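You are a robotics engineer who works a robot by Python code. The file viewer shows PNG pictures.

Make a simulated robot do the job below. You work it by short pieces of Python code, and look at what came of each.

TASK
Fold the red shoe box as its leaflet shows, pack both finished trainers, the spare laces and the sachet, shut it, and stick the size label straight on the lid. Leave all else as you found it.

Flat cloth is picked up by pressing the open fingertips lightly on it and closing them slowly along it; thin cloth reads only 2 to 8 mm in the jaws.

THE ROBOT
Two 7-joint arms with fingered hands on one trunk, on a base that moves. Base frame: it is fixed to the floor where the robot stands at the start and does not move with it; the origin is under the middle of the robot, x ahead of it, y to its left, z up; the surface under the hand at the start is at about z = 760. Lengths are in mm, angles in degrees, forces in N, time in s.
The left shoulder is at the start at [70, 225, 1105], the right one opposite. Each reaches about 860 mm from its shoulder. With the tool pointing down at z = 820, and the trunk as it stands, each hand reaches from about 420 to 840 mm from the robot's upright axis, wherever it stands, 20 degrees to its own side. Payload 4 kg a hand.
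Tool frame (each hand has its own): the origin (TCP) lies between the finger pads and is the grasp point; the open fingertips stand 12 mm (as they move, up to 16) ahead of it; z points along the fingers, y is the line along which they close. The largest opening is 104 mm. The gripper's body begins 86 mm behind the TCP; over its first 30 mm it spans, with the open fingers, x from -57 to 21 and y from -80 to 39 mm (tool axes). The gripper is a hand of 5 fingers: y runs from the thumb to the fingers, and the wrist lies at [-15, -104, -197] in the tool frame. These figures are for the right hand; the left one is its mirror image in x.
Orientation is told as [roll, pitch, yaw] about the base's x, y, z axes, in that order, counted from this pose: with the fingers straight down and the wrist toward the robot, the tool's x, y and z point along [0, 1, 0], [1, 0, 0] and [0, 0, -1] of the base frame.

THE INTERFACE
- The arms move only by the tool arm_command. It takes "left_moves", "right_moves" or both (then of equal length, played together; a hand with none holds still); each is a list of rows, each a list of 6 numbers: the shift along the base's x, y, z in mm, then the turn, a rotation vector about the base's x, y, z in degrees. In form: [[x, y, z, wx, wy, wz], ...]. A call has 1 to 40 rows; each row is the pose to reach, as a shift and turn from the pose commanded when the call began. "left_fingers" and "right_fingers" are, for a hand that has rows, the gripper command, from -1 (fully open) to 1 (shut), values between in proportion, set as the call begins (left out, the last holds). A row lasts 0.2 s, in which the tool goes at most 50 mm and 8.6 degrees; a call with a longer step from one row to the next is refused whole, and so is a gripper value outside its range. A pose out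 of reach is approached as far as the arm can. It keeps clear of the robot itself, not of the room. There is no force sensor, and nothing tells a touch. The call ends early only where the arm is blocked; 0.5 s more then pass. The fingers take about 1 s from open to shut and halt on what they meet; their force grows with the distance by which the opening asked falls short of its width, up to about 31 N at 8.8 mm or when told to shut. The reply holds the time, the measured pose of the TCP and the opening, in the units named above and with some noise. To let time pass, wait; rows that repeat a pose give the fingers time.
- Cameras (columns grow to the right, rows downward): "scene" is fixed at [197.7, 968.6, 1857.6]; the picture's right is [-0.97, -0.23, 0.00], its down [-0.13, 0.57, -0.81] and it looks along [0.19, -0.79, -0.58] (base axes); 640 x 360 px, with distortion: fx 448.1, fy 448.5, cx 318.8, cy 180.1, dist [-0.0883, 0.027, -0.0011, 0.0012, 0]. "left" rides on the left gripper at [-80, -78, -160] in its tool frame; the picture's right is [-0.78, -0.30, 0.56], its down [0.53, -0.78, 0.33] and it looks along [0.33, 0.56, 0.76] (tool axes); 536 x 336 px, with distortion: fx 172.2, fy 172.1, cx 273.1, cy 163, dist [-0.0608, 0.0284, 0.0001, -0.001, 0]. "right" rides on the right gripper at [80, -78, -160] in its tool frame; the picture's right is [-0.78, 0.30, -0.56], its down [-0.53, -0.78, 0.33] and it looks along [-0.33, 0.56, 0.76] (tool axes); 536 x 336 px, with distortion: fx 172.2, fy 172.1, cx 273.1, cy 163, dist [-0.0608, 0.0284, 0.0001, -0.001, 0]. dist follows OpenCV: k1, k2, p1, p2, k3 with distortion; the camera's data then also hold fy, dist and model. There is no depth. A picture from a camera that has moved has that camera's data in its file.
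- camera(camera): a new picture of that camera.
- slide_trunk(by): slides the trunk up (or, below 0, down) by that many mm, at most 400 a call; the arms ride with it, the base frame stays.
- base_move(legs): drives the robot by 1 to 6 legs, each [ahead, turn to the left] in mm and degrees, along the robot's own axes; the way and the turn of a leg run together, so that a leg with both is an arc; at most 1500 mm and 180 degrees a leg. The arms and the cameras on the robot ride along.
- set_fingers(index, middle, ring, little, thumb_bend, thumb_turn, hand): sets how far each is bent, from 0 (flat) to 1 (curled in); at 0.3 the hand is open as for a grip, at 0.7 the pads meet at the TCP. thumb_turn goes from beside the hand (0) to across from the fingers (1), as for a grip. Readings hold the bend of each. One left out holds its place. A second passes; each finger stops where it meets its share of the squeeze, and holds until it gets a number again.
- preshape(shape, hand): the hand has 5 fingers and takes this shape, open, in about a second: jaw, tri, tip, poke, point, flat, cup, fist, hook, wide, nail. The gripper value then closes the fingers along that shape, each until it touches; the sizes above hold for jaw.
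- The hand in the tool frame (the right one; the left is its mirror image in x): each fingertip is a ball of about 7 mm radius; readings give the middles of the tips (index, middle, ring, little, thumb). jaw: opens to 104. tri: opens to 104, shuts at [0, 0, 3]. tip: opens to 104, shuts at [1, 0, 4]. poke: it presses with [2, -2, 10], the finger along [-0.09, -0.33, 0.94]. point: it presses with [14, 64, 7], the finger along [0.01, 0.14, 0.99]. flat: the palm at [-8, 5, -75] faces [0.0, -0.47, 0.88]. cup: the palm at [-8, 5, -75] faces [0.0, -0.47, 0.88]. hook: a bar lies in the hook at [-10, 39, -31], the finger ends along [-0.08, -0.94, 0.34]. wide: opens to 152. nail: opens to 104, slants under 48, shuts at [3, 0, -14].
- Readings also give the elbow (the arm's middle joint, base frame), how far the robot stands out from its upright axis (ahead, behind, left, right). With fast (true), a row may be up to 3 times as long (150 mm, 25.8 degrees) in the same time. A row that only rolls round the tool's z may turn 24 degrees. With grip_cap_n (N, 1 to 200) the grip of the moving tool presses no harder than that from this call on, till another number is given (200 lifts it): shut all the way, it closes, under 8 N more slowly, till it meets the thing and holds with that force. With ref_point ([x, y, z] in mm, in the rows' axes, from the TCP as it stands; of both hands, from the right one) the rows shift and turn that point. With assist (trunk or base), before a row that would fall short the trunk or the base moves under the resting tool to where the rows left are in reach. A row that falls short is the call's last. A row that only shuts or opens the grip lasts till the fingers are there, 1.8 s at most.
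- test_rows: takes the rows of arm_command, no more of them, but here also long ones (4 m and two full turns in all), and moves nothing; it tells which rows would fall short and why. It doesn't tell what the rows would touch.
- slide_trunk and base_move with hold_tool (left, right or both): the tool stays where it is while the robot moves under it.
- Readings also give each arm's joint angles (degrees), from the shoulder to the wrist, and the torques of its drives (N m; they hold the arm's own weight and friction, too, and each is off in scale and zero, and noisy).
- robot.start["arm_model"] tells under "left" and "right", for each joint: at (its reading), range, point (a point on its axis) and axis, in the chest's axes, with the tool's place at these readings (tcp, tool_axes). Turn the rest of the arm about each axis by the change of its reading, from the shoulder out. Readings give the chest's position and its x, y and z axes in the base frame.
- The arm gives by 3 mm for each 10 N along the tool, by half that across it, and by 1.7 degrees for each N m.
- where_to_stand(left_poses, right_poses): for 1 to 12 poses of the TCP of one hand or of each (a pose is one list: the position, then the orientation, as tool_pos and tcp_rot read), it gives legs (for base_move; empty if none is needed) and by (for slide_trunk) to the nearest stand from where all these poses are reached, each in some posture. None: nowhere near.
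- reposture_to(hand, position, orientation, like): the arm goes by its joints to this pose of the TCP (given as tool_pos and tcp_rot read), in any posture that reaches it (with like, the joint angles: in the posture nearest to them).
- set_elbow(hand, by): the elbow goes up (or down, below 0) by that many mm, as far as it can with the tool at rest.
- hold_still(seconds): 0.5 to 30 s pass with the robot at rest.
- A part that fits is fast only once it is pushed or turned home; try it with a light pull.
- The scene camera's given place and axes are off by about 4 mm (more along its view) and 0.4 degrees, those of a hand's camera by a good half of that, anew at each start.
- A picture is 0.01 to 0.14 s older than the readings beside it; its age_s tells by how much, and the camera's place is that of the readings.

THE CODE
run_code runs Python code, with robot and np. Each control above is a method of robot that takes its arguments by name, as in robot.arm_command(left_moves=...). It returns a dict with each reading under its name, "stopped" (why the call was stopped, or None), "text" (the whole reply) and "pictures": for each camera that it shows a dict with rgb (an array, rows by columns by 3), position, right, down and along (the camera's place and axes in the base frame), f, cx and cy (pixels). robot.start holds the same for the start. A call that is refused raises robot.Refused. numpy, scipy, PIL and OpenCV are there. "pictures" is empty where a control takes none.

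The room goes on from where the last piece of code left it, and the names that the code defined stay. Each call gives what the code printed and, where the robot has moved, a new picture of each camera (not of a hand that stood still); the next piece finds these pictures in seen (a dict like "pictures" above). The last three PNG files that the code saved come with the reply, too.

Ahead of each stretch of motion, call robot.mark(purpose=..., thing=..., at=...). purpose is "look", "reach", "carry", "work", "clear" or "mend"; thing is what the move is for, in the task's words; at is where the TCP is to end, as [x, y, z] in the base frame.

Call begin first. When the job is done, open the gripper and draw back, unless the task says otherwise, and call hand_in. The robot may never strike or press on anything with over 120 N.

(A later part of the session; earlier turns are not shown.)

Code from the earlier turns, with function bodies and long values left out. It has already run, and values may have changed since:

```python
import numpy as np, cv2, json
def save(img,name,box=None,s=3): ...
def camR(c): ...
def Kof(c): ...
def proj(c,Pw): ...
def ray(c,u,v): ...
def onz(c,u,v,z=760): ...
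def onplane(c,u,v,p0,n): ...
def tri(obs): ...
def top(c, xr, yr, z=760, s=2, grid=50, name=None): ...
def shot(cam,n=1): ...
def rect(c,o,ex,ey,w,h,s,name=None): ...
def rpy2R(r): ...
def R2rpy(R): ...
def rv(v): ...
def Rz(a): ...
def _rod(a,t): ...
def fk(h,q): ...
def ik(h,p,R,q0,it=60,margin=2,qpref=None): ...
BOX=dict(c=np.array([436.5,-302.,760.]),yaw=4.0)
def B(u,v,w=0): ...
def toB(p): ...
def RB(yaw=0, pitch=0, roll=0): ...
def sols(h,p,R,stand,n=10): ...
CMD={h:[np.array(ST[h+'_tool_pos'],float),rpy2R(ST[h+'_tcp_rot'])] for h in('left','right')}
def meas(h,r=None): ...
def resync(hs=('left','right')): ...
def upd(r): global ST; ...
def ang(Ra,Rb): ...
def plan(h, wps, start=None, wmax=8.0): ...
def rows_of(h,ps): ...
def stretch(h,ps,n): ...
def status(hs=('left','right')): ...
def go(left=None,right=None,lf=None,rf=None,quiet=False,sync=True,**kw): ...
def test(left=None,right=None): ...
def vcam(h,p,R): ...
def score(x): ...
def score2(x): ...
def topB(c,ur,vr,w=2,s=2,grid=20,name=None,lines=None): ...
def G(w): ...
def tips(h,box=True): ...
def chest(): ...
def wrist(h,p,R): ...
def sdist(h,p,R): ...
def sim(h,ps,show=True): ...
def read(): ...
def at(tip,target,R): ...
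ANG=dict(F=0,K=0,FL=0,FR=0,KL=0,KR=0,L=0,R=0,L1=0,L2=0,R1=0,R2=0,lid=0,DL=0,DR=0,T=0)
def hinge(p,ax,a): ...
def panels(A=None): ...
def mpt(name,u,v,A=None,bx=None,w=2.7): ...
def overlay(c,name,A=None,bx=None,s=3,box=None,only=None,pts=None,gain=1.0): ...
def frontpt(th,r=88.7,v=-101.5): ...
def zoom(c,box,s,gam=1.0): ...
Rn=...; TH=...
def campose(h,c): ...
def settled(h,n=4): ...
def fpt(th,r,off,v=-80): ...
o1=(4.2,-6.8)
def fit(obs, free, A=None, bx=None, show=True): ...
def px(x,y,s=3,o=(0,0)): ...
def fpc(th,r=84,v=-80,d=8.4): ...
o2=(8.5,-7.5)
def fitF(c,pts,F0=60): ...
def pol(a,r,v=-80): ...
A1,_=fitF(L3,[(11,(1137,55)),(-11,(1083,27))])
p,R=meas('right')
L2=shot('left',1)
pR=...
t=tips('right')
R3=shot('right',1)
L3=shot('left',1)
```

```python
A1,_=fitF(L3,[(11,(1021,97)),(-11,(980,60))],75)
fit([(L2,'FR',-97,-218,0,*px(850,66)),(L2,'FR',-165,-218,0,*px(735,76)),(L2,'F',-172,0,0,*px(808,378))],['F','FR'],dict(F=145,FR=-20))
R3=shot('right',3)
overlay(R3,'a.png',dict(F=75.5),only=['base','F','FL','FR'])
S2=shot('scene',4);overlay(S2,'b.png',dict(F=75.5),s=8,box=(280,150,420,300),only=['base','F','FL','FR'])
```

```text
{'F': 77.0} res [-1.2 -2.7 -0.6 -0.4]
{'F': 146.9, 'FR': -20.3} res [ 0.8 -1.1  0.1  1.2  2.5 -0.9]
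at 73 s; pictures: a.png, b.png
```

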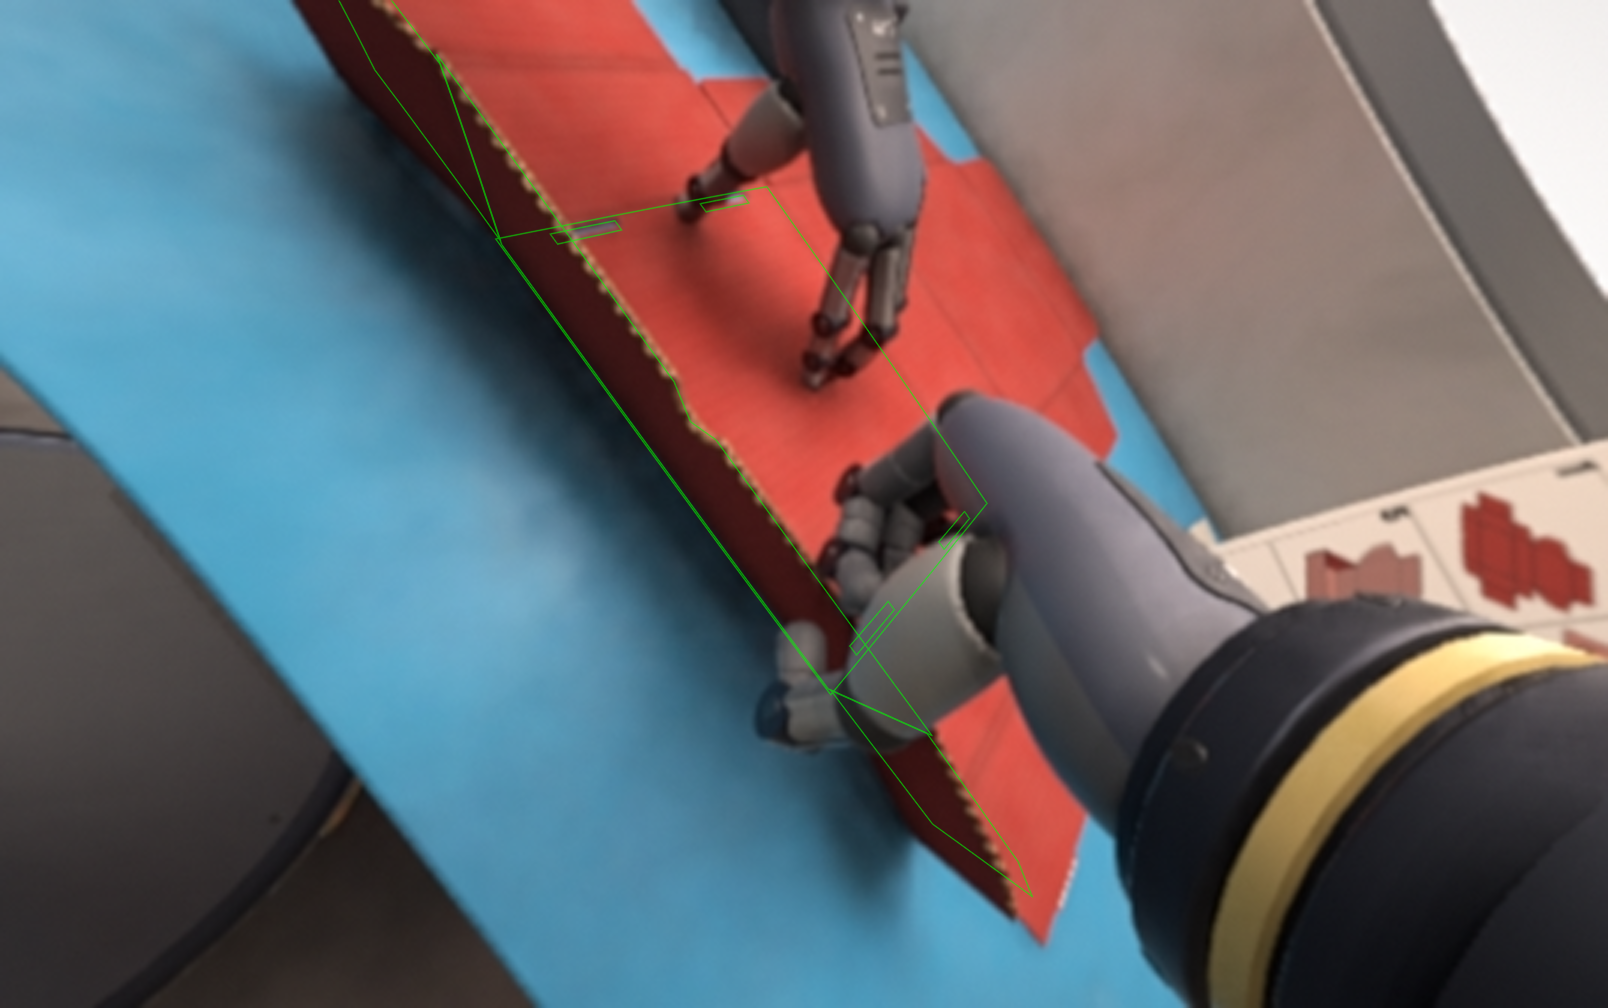

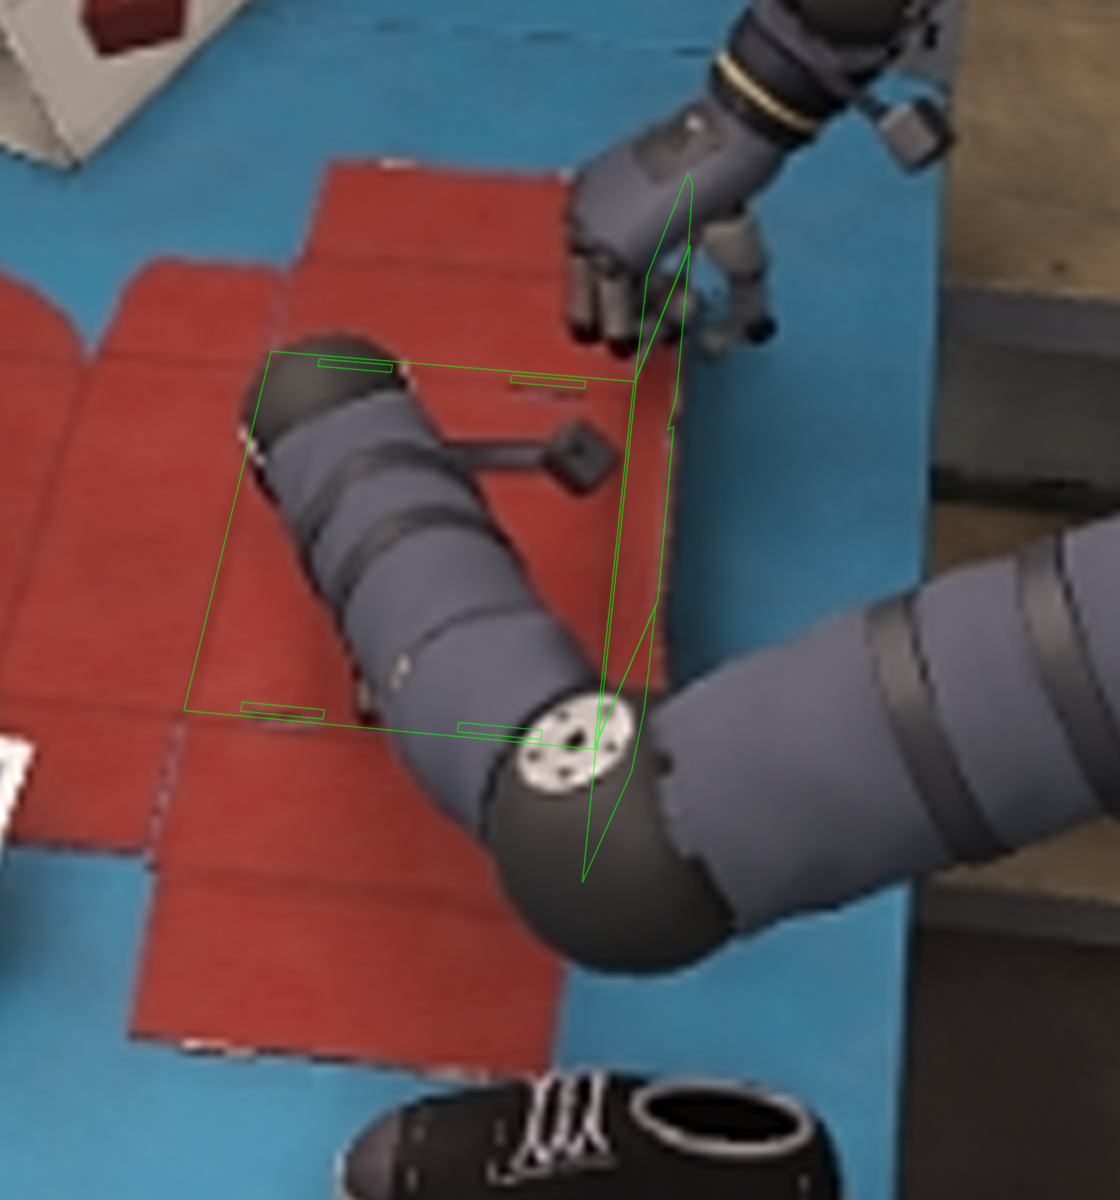

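```python
ANG.update(F=76,FL=-9,FR=-9)
p0,R0_=CMD['left']
d=Rz(BOX['yaw'])@np.array([-70,-25,0.])
up=np.array([0,0,3.2])
pL=[(p0+up*.5,R0_),(p0+up,R0_),(p0+up,R0_)]+[(p0+up+d*s,R0_) for s in(.05,.15,.28,.42,.56,.7,.83,.94,1)]
Re=RB(65,-2,1)
pR=plan('right',[(at(TH,B(-136,-85,100),Rn),Rn,30),(at(TH,B(-100,-120,135),Rn),Rn,45),(at(TH,B(10,-230,120),RB(50,-2,1)),RB(50,-2,1),45),(at(TH,B(55,-265,45),Re),Re,30)])
print(len(pL),len(pR),[round(sdist('right',*a)) for a in pR])
r=test(right=pR)
if 'fall short' not in r['text']:
    robot.mark(purpose='carry',thing='red shoe box blank',at=pL[-1][0].round().tolist())
    go(pL,pR,sync=False)
    bx=dict(c=BOX['c']+d,yaw=BOX['yaw'])
    R2=shot('right',2);L2=shot('left',2);overlay(R2,'a.png',bx=bx);overlay(L2,'b.png',bx=bx)
```

```text
12 10 [277, 290, 305, 348, 392, 437, 483, 513, 544, 576]
every row is in reach
right fingertips at the last pose, as now bent (base frame): [[528.0, -547.0, 833.0], [545.0, -541.0, 836.0], [559.0, -549.0, 844.0], [570.0, -554.0, 851.0], [524.0, -561.0, 805.0]]
left box [-56.1  33.7  14.2] pos [ 385.9 -273.1  774.2] rpy [0.0, -1.2, -81.3] err [ 1.9 -1.3  3.5] 0.3 w 98.1 q [61, 11, -91, 88, 67, -44, -10] elb [284, 125, 1020]
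right box [  65.7 -245.1   27.1] pos [ 533.7 -539.1  787.1] rpy [0.6, 2.0, 70.5] err [-2.2 -5.  -1.4] 0.4 w 16.5 q [43, 51, -41, 59, 96, -74, -76] elb [212, -624, 1033]
at 77 s; pictures: scene, right, left, a.png, b.png
```

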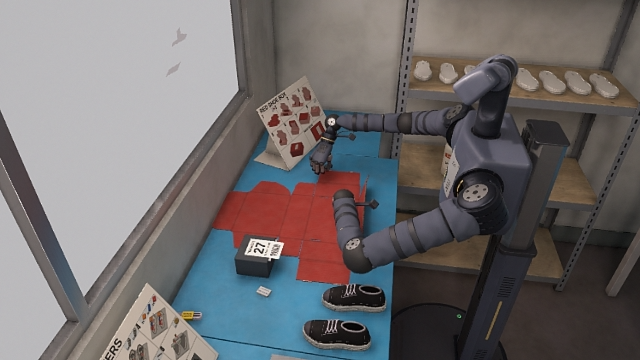

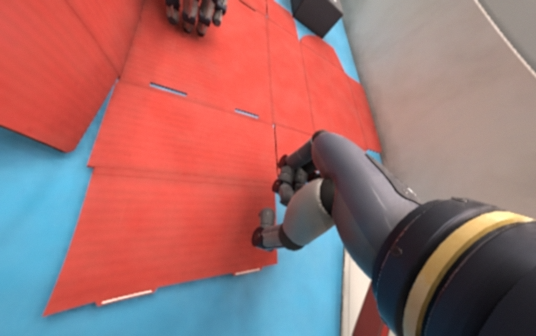

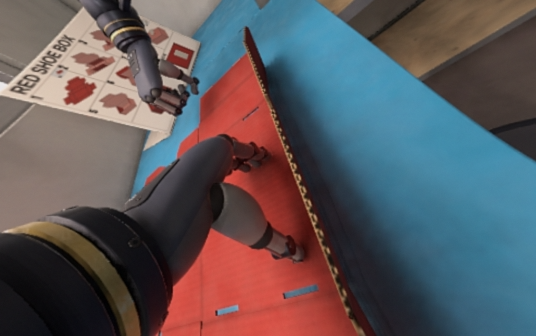

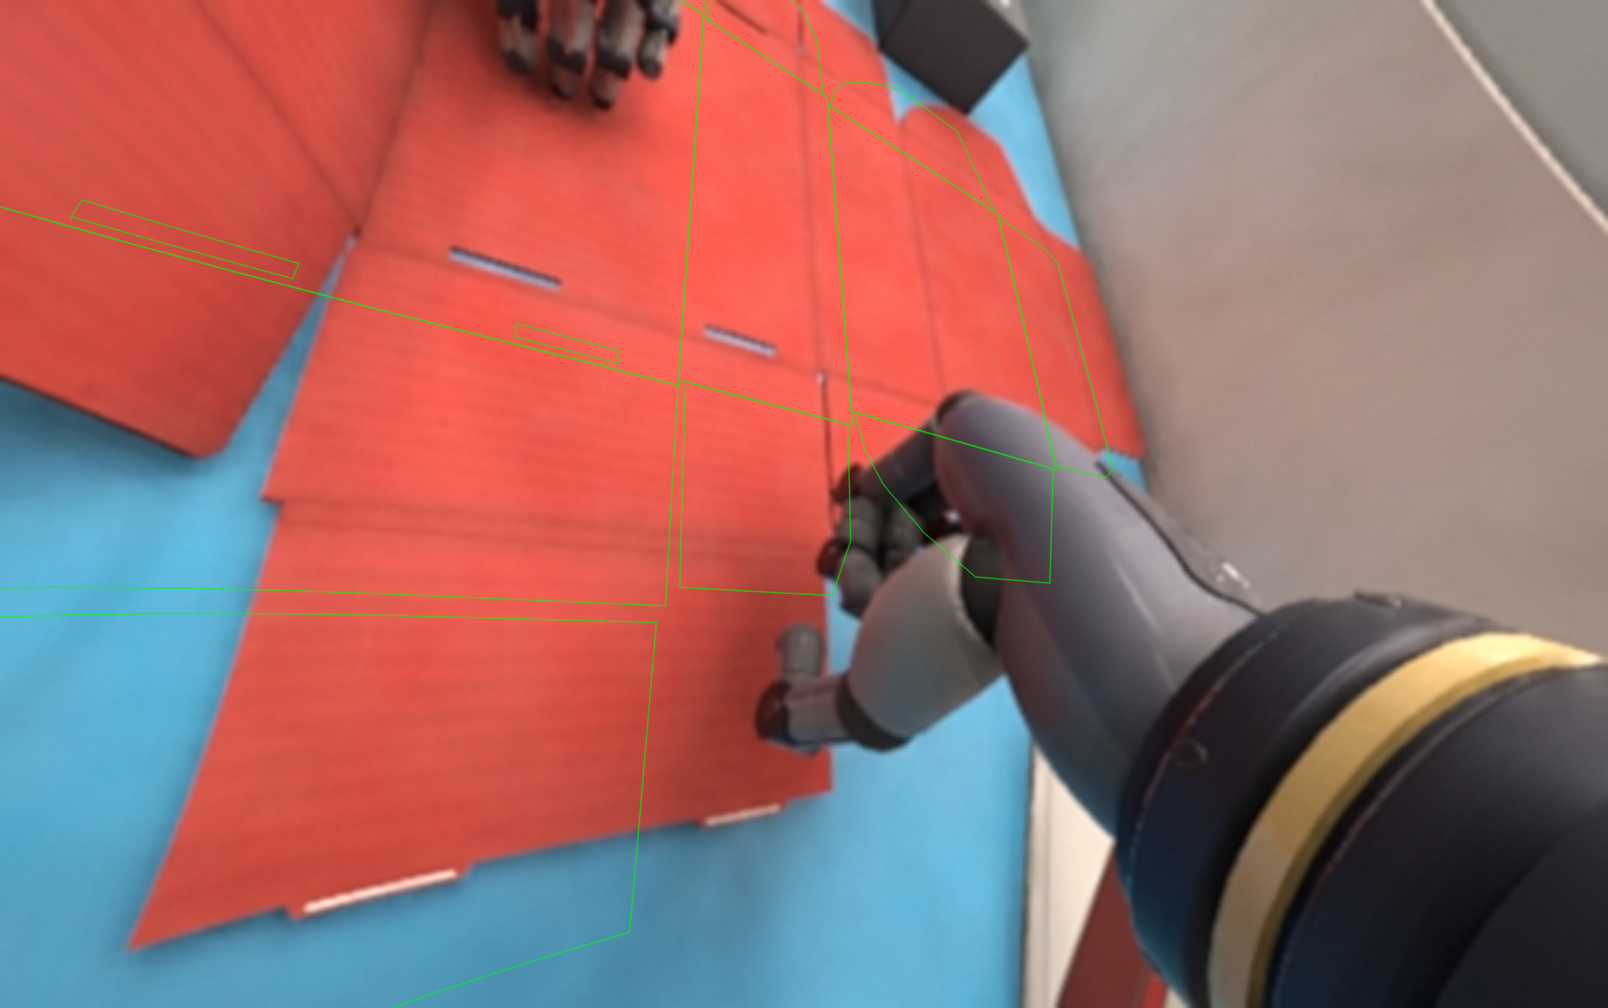

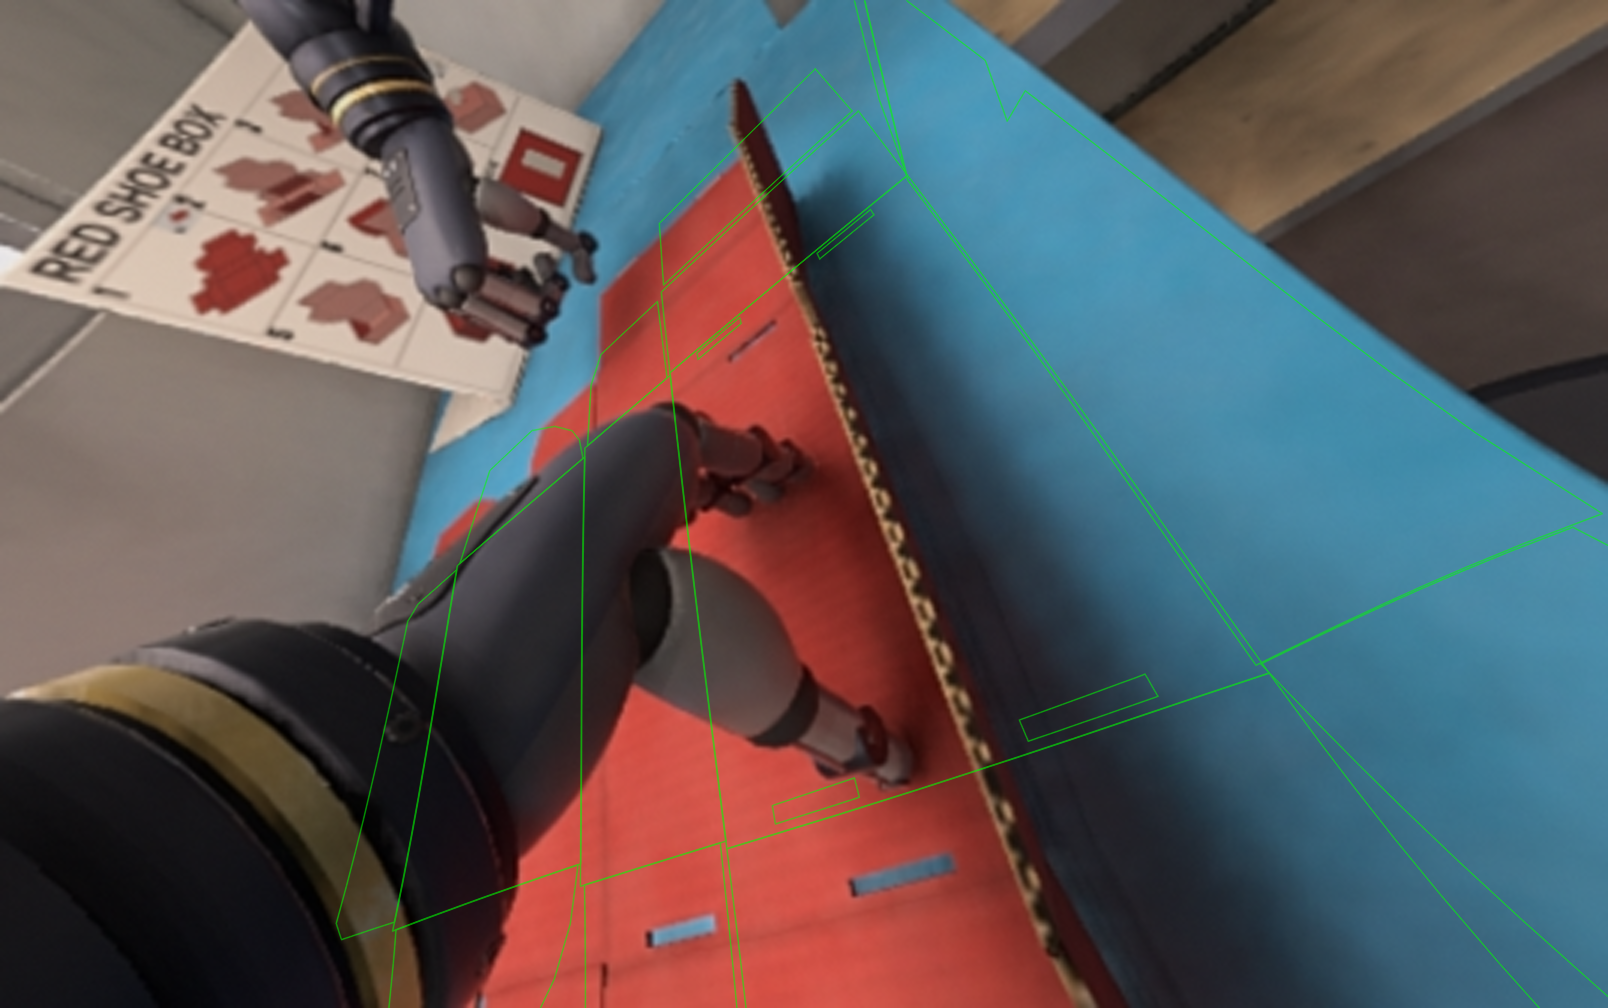

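```python
RL=RB(-89,1.2)
pL=plan('left',[(B(-66,36,18),RL,10),(B(-84,36,18),RL,14),(B(-148,36,18),RL,14),(B(-150,36,18),RL,14)])
robot.mark(purpose='carry',thing='red shoe box blank',at=pL[-1][0].round().tolist())
print([round(sdist('left',*a)) for a in pL])
go(pL)
bx=dict(c=B(-65,0,0),yaw=BOX['yaw'])
R2=shot('right',2);L2=shot('left',2);overlay(R2,'a.png',bx=bx);overlay(L2,'b.png',bx=bx)
```

```text
[487, 484, 477, 471, 462, 453, 444, 436, 428, 427]
left box [-149.    35.6   21.3] pos [ 293.3 -280.   781.3] rpy [0.0, -1.2, -83.0] err [ 1.  -0.4  3.3] 0.5 w 96.2 q [57, 14, -94, 104, 52, -49, 7] elb [271, 138, 1004]
at 80 s; pictures: scene, left, a.png, b.png
```

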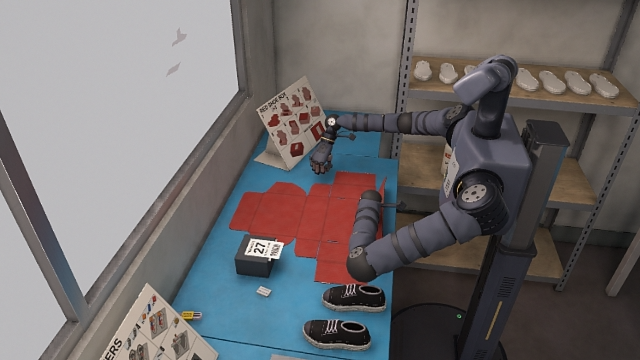

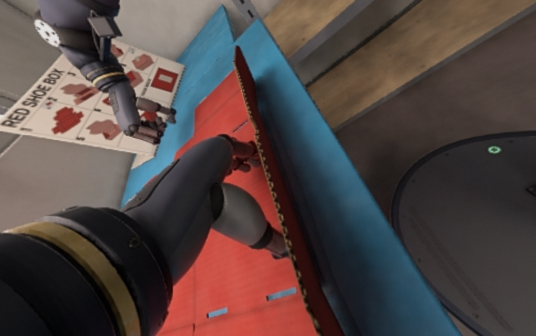

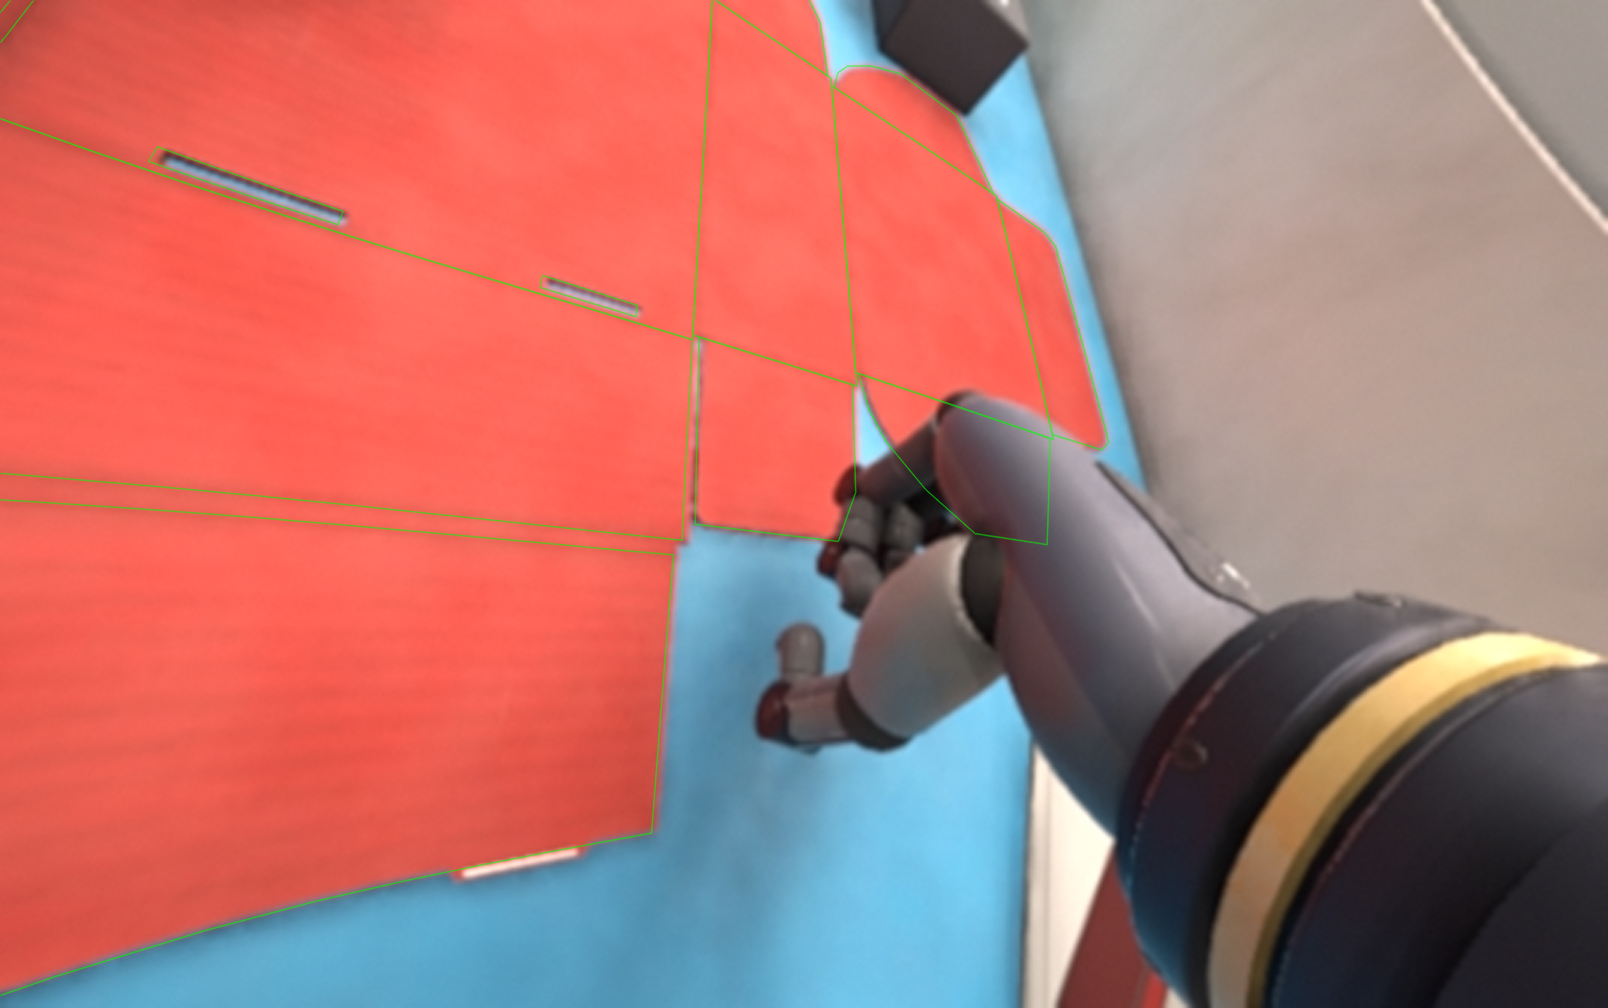

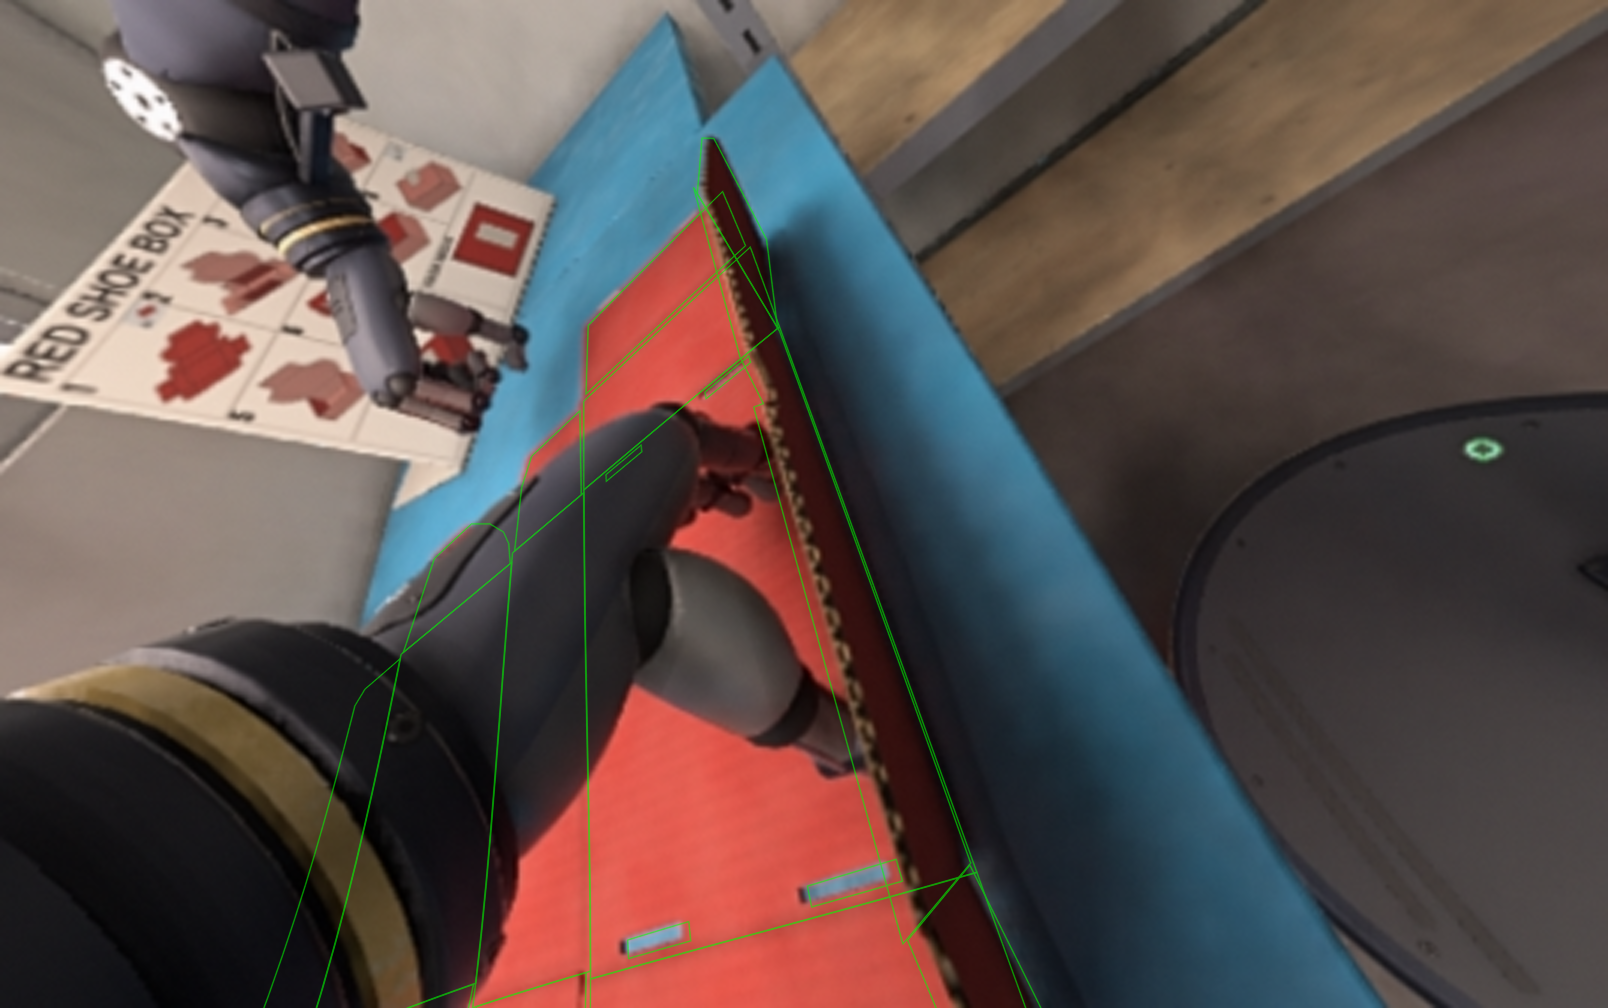

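```python
BOX['c']=B(-63.3,0,0)
Rb=Rz(BOX['yaw'])
CMD['left'][0]=CMD['left'][0]+Rb@np.array([0.7,-0.8,2.2]);CMD['right'][0]=CMD['right'][0]+Rb@np.array([0.5,-3.0,0.6])
RL=RB(-88,1.2)
pL=plan('left',[(B(15,40,24),RL,35),(B(22,40,15),RL,10),(B(22,40,8.8),RL,4)])
Re=RB(65,-2,1)
pR=plan('right',[(at(TH,B(132,-236,16),Re),Re,14),(at(TH,B(133,-233,6.8),Re),Re,4)])
robot.mark(purpose='reach',thing='back right ear of the red shoe box',at=pR[-1][0].round().tolist())
go(pL,pR);print(tips('right')[4],tips('left'))
R2=shot('right',2);L2=shot('left',2);overlay(R2,'a.png',s=6,box=(130,60,380,270));overlay(L2,'b.png')
```

```text
left box [21.8 40.1 13.9] pos [ 399.9 -265.4  773.9] rpy [0.3, -1.4, -82.7] err [-0.2  0.1  5.1] 0.4 w 97.0 q [62, 11, -91, 84, 73, -43, -16] elb [289, 126, 1023]
right box [ 145.5 -207.1   -8.4] pos [ 546.5 -499.7  751.6] rpy [0.6, 2.1, 70.5] err [-0.4  1.   1.3] 0.4 w 15.9 q [43, 45, -42, 56, 93, -70, -76] elb [226, -601, 1014]
[ 131.  -231.1    7.9] [[ 17.8 -18.8  12.1]
 [ 34.4 -17.6  11.7]
 [ 51.7 -18.9  16.1]
 [ 66.5 -15.   35.3]
 [ 19.6 100.5  12.1]]
at 83 s; pictures: scene, right, left, a.png, b.png
```

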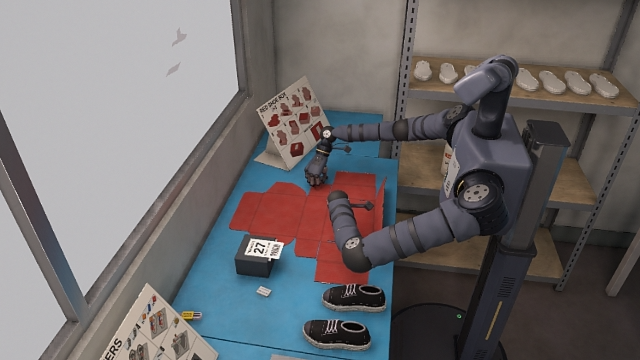

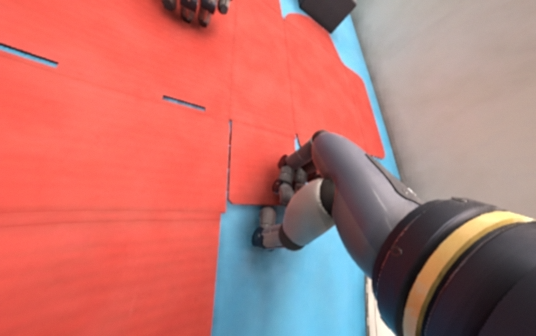

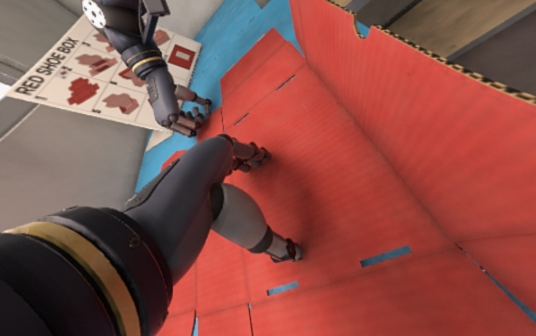

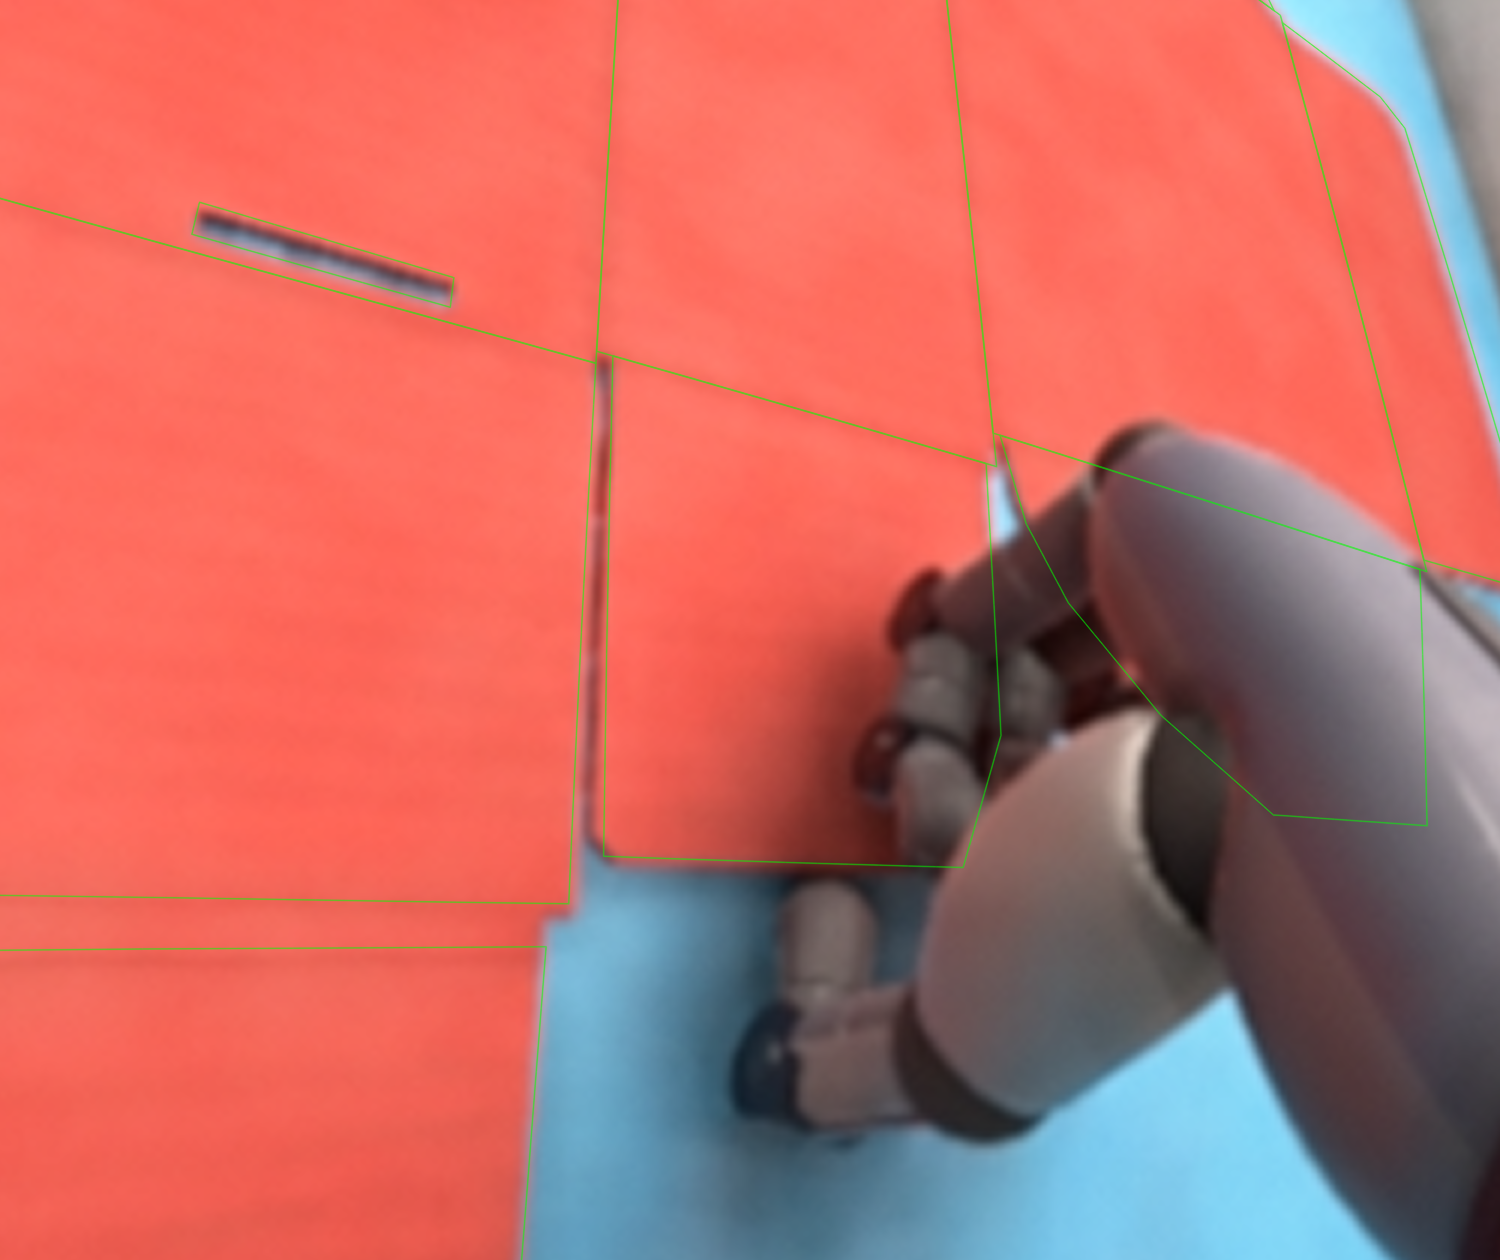

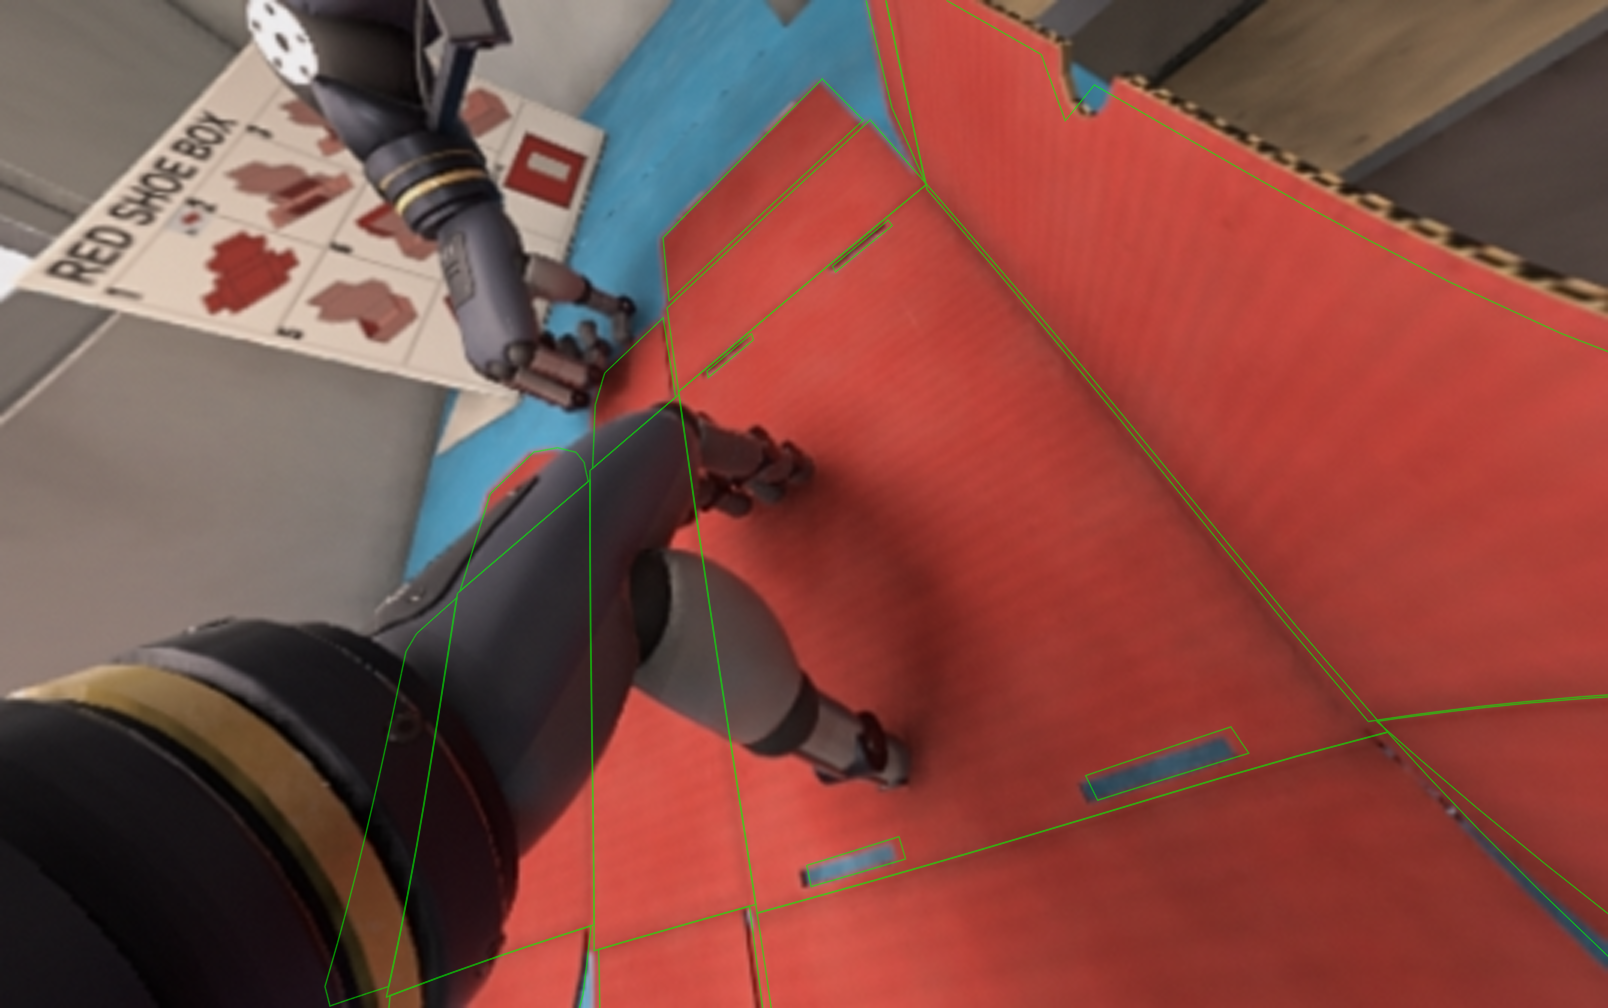

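```python
pR=[(at(TH,B(133,v,w),Re),Re) for v,w in[(-229,6.3),(-225,6.3),(-222,6.3),(-220.5,7),(-220,11),(-219,16),(-218,20)]]
robot.mark(purpose='work',thing='back right ear of the red shoe box',at=pR[-1][0].round().tolist())
go(right=pR);print(tips('right')[4])
R2=shot('right',1);overlay(R2,'a.png',s=6,box=(130,60,380,270))
```

```text
right box [ 143.7 -194.6    3.1] pos [ 543.5 -487.4  763.1] rpy [0.6, 2.1, 70.6] err [-2.3 -1.5 -0.4] 0.4 w 18.1 q [43, 46, -42, 60, 92, -70, -72] elb [223, -601, 1015]
[ 131.3 -222.1   18. ]
at 86 s; pictures: scene, right, a.png
```

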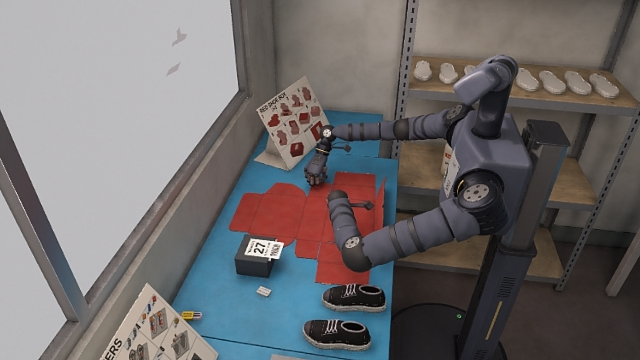

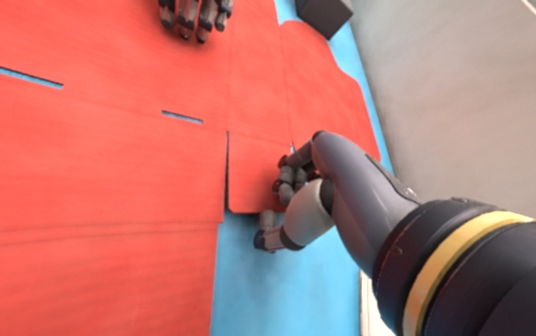

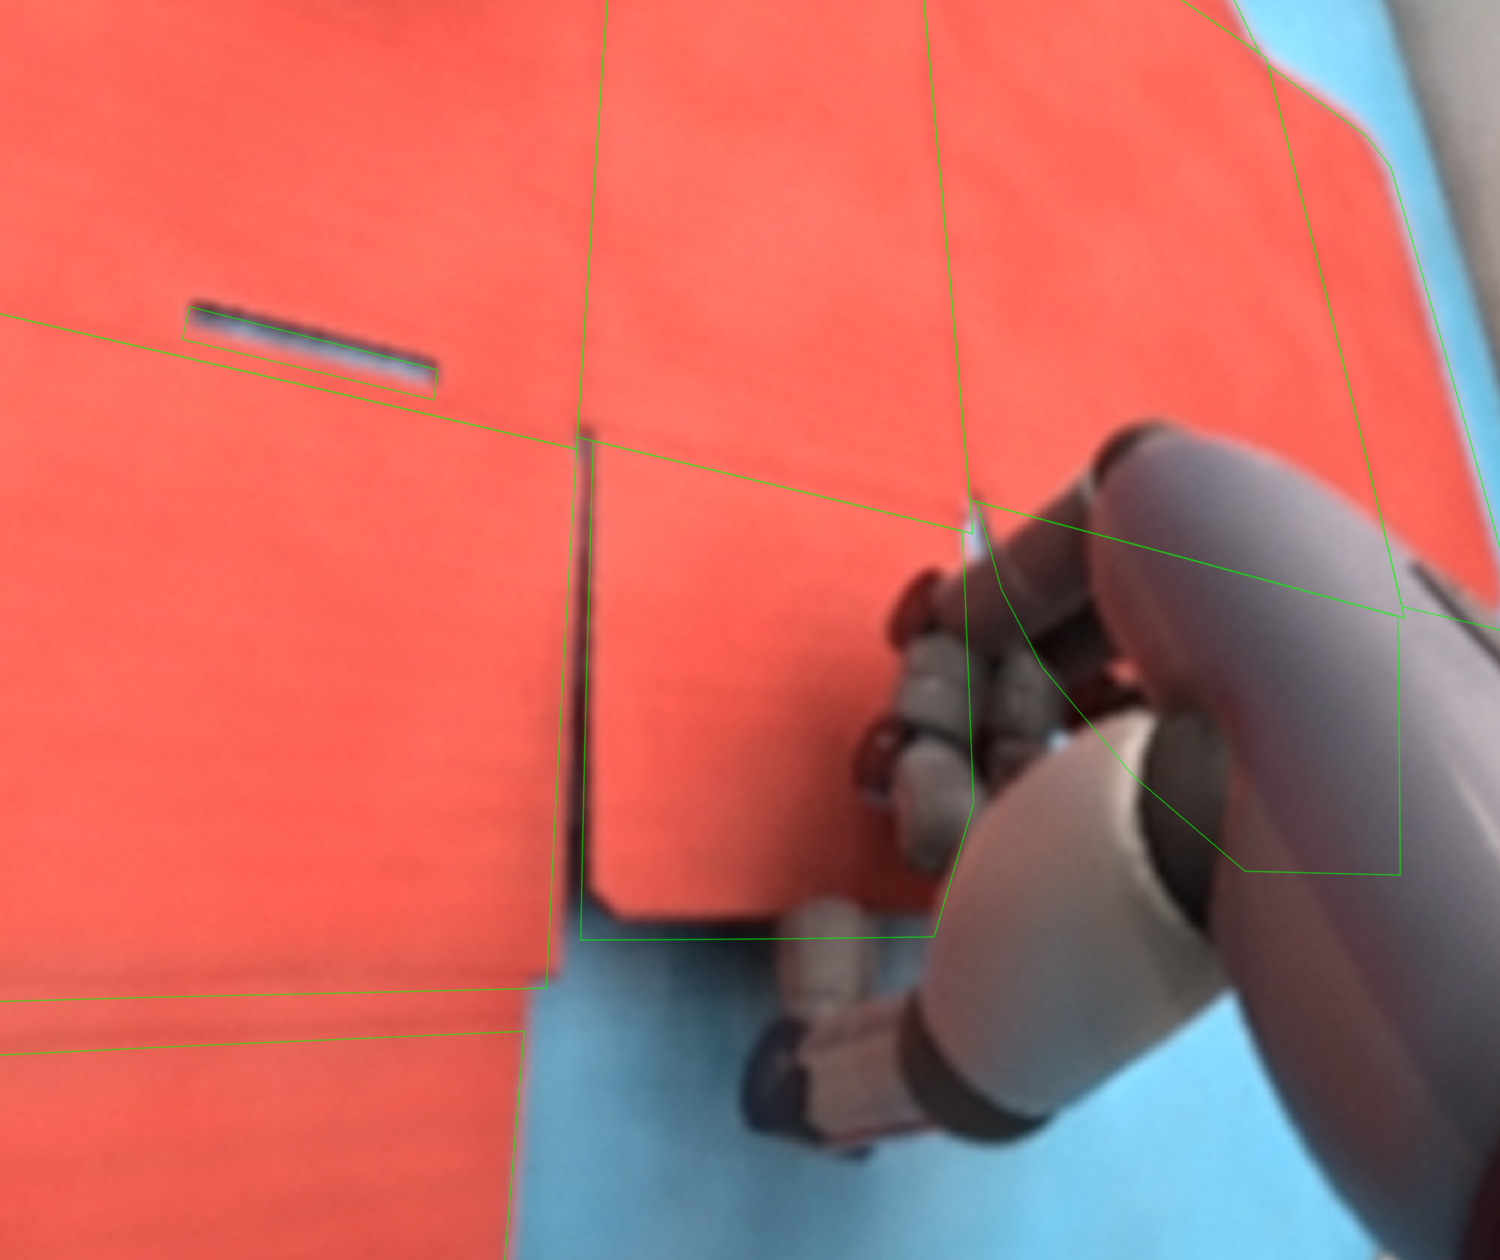

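```python
def ept(th,r,off,u=133,v0=-130.0):
    t=np.radians(th);return B(u,v0-r*np.cos(t)-off[0],1.4+r*np.sin(t)-off[1])
pR=[(at(TH,ept(a,83.3,o1),Re),Re) for a in(13,19,26,34,42,50,58,66,74,82)]+[(at(TH,ept(a,r_,o2),Re),Re) for a,r_ in((92,81),(102,77),(114,75),(126,74),(138,74),(148,74))]
robot.mark(purpose='work',thing='back right ear of the red shoe box',at=pR[-1][0].round().tolist())
go(right=pR);print(tips('right')[4])
R2=shot('right',1);overlay(R2,'a.png',dict(KR=148),s=6,box=(130,60,380,270))
```

```text
right box [146.4 -50.   32.1] pos [ 532.4 -343.2  792.1] rpy [0.9, 2.0, 70.4] err [0.4 0.9 0.5] 0.1 w 16.4 q [44, 41, -48, 78, 82, -65, -47] elb [236, -575, 1002]
[132.4 -74.2  48.6]
at 91 s; pictures: scene, right, a.png
```

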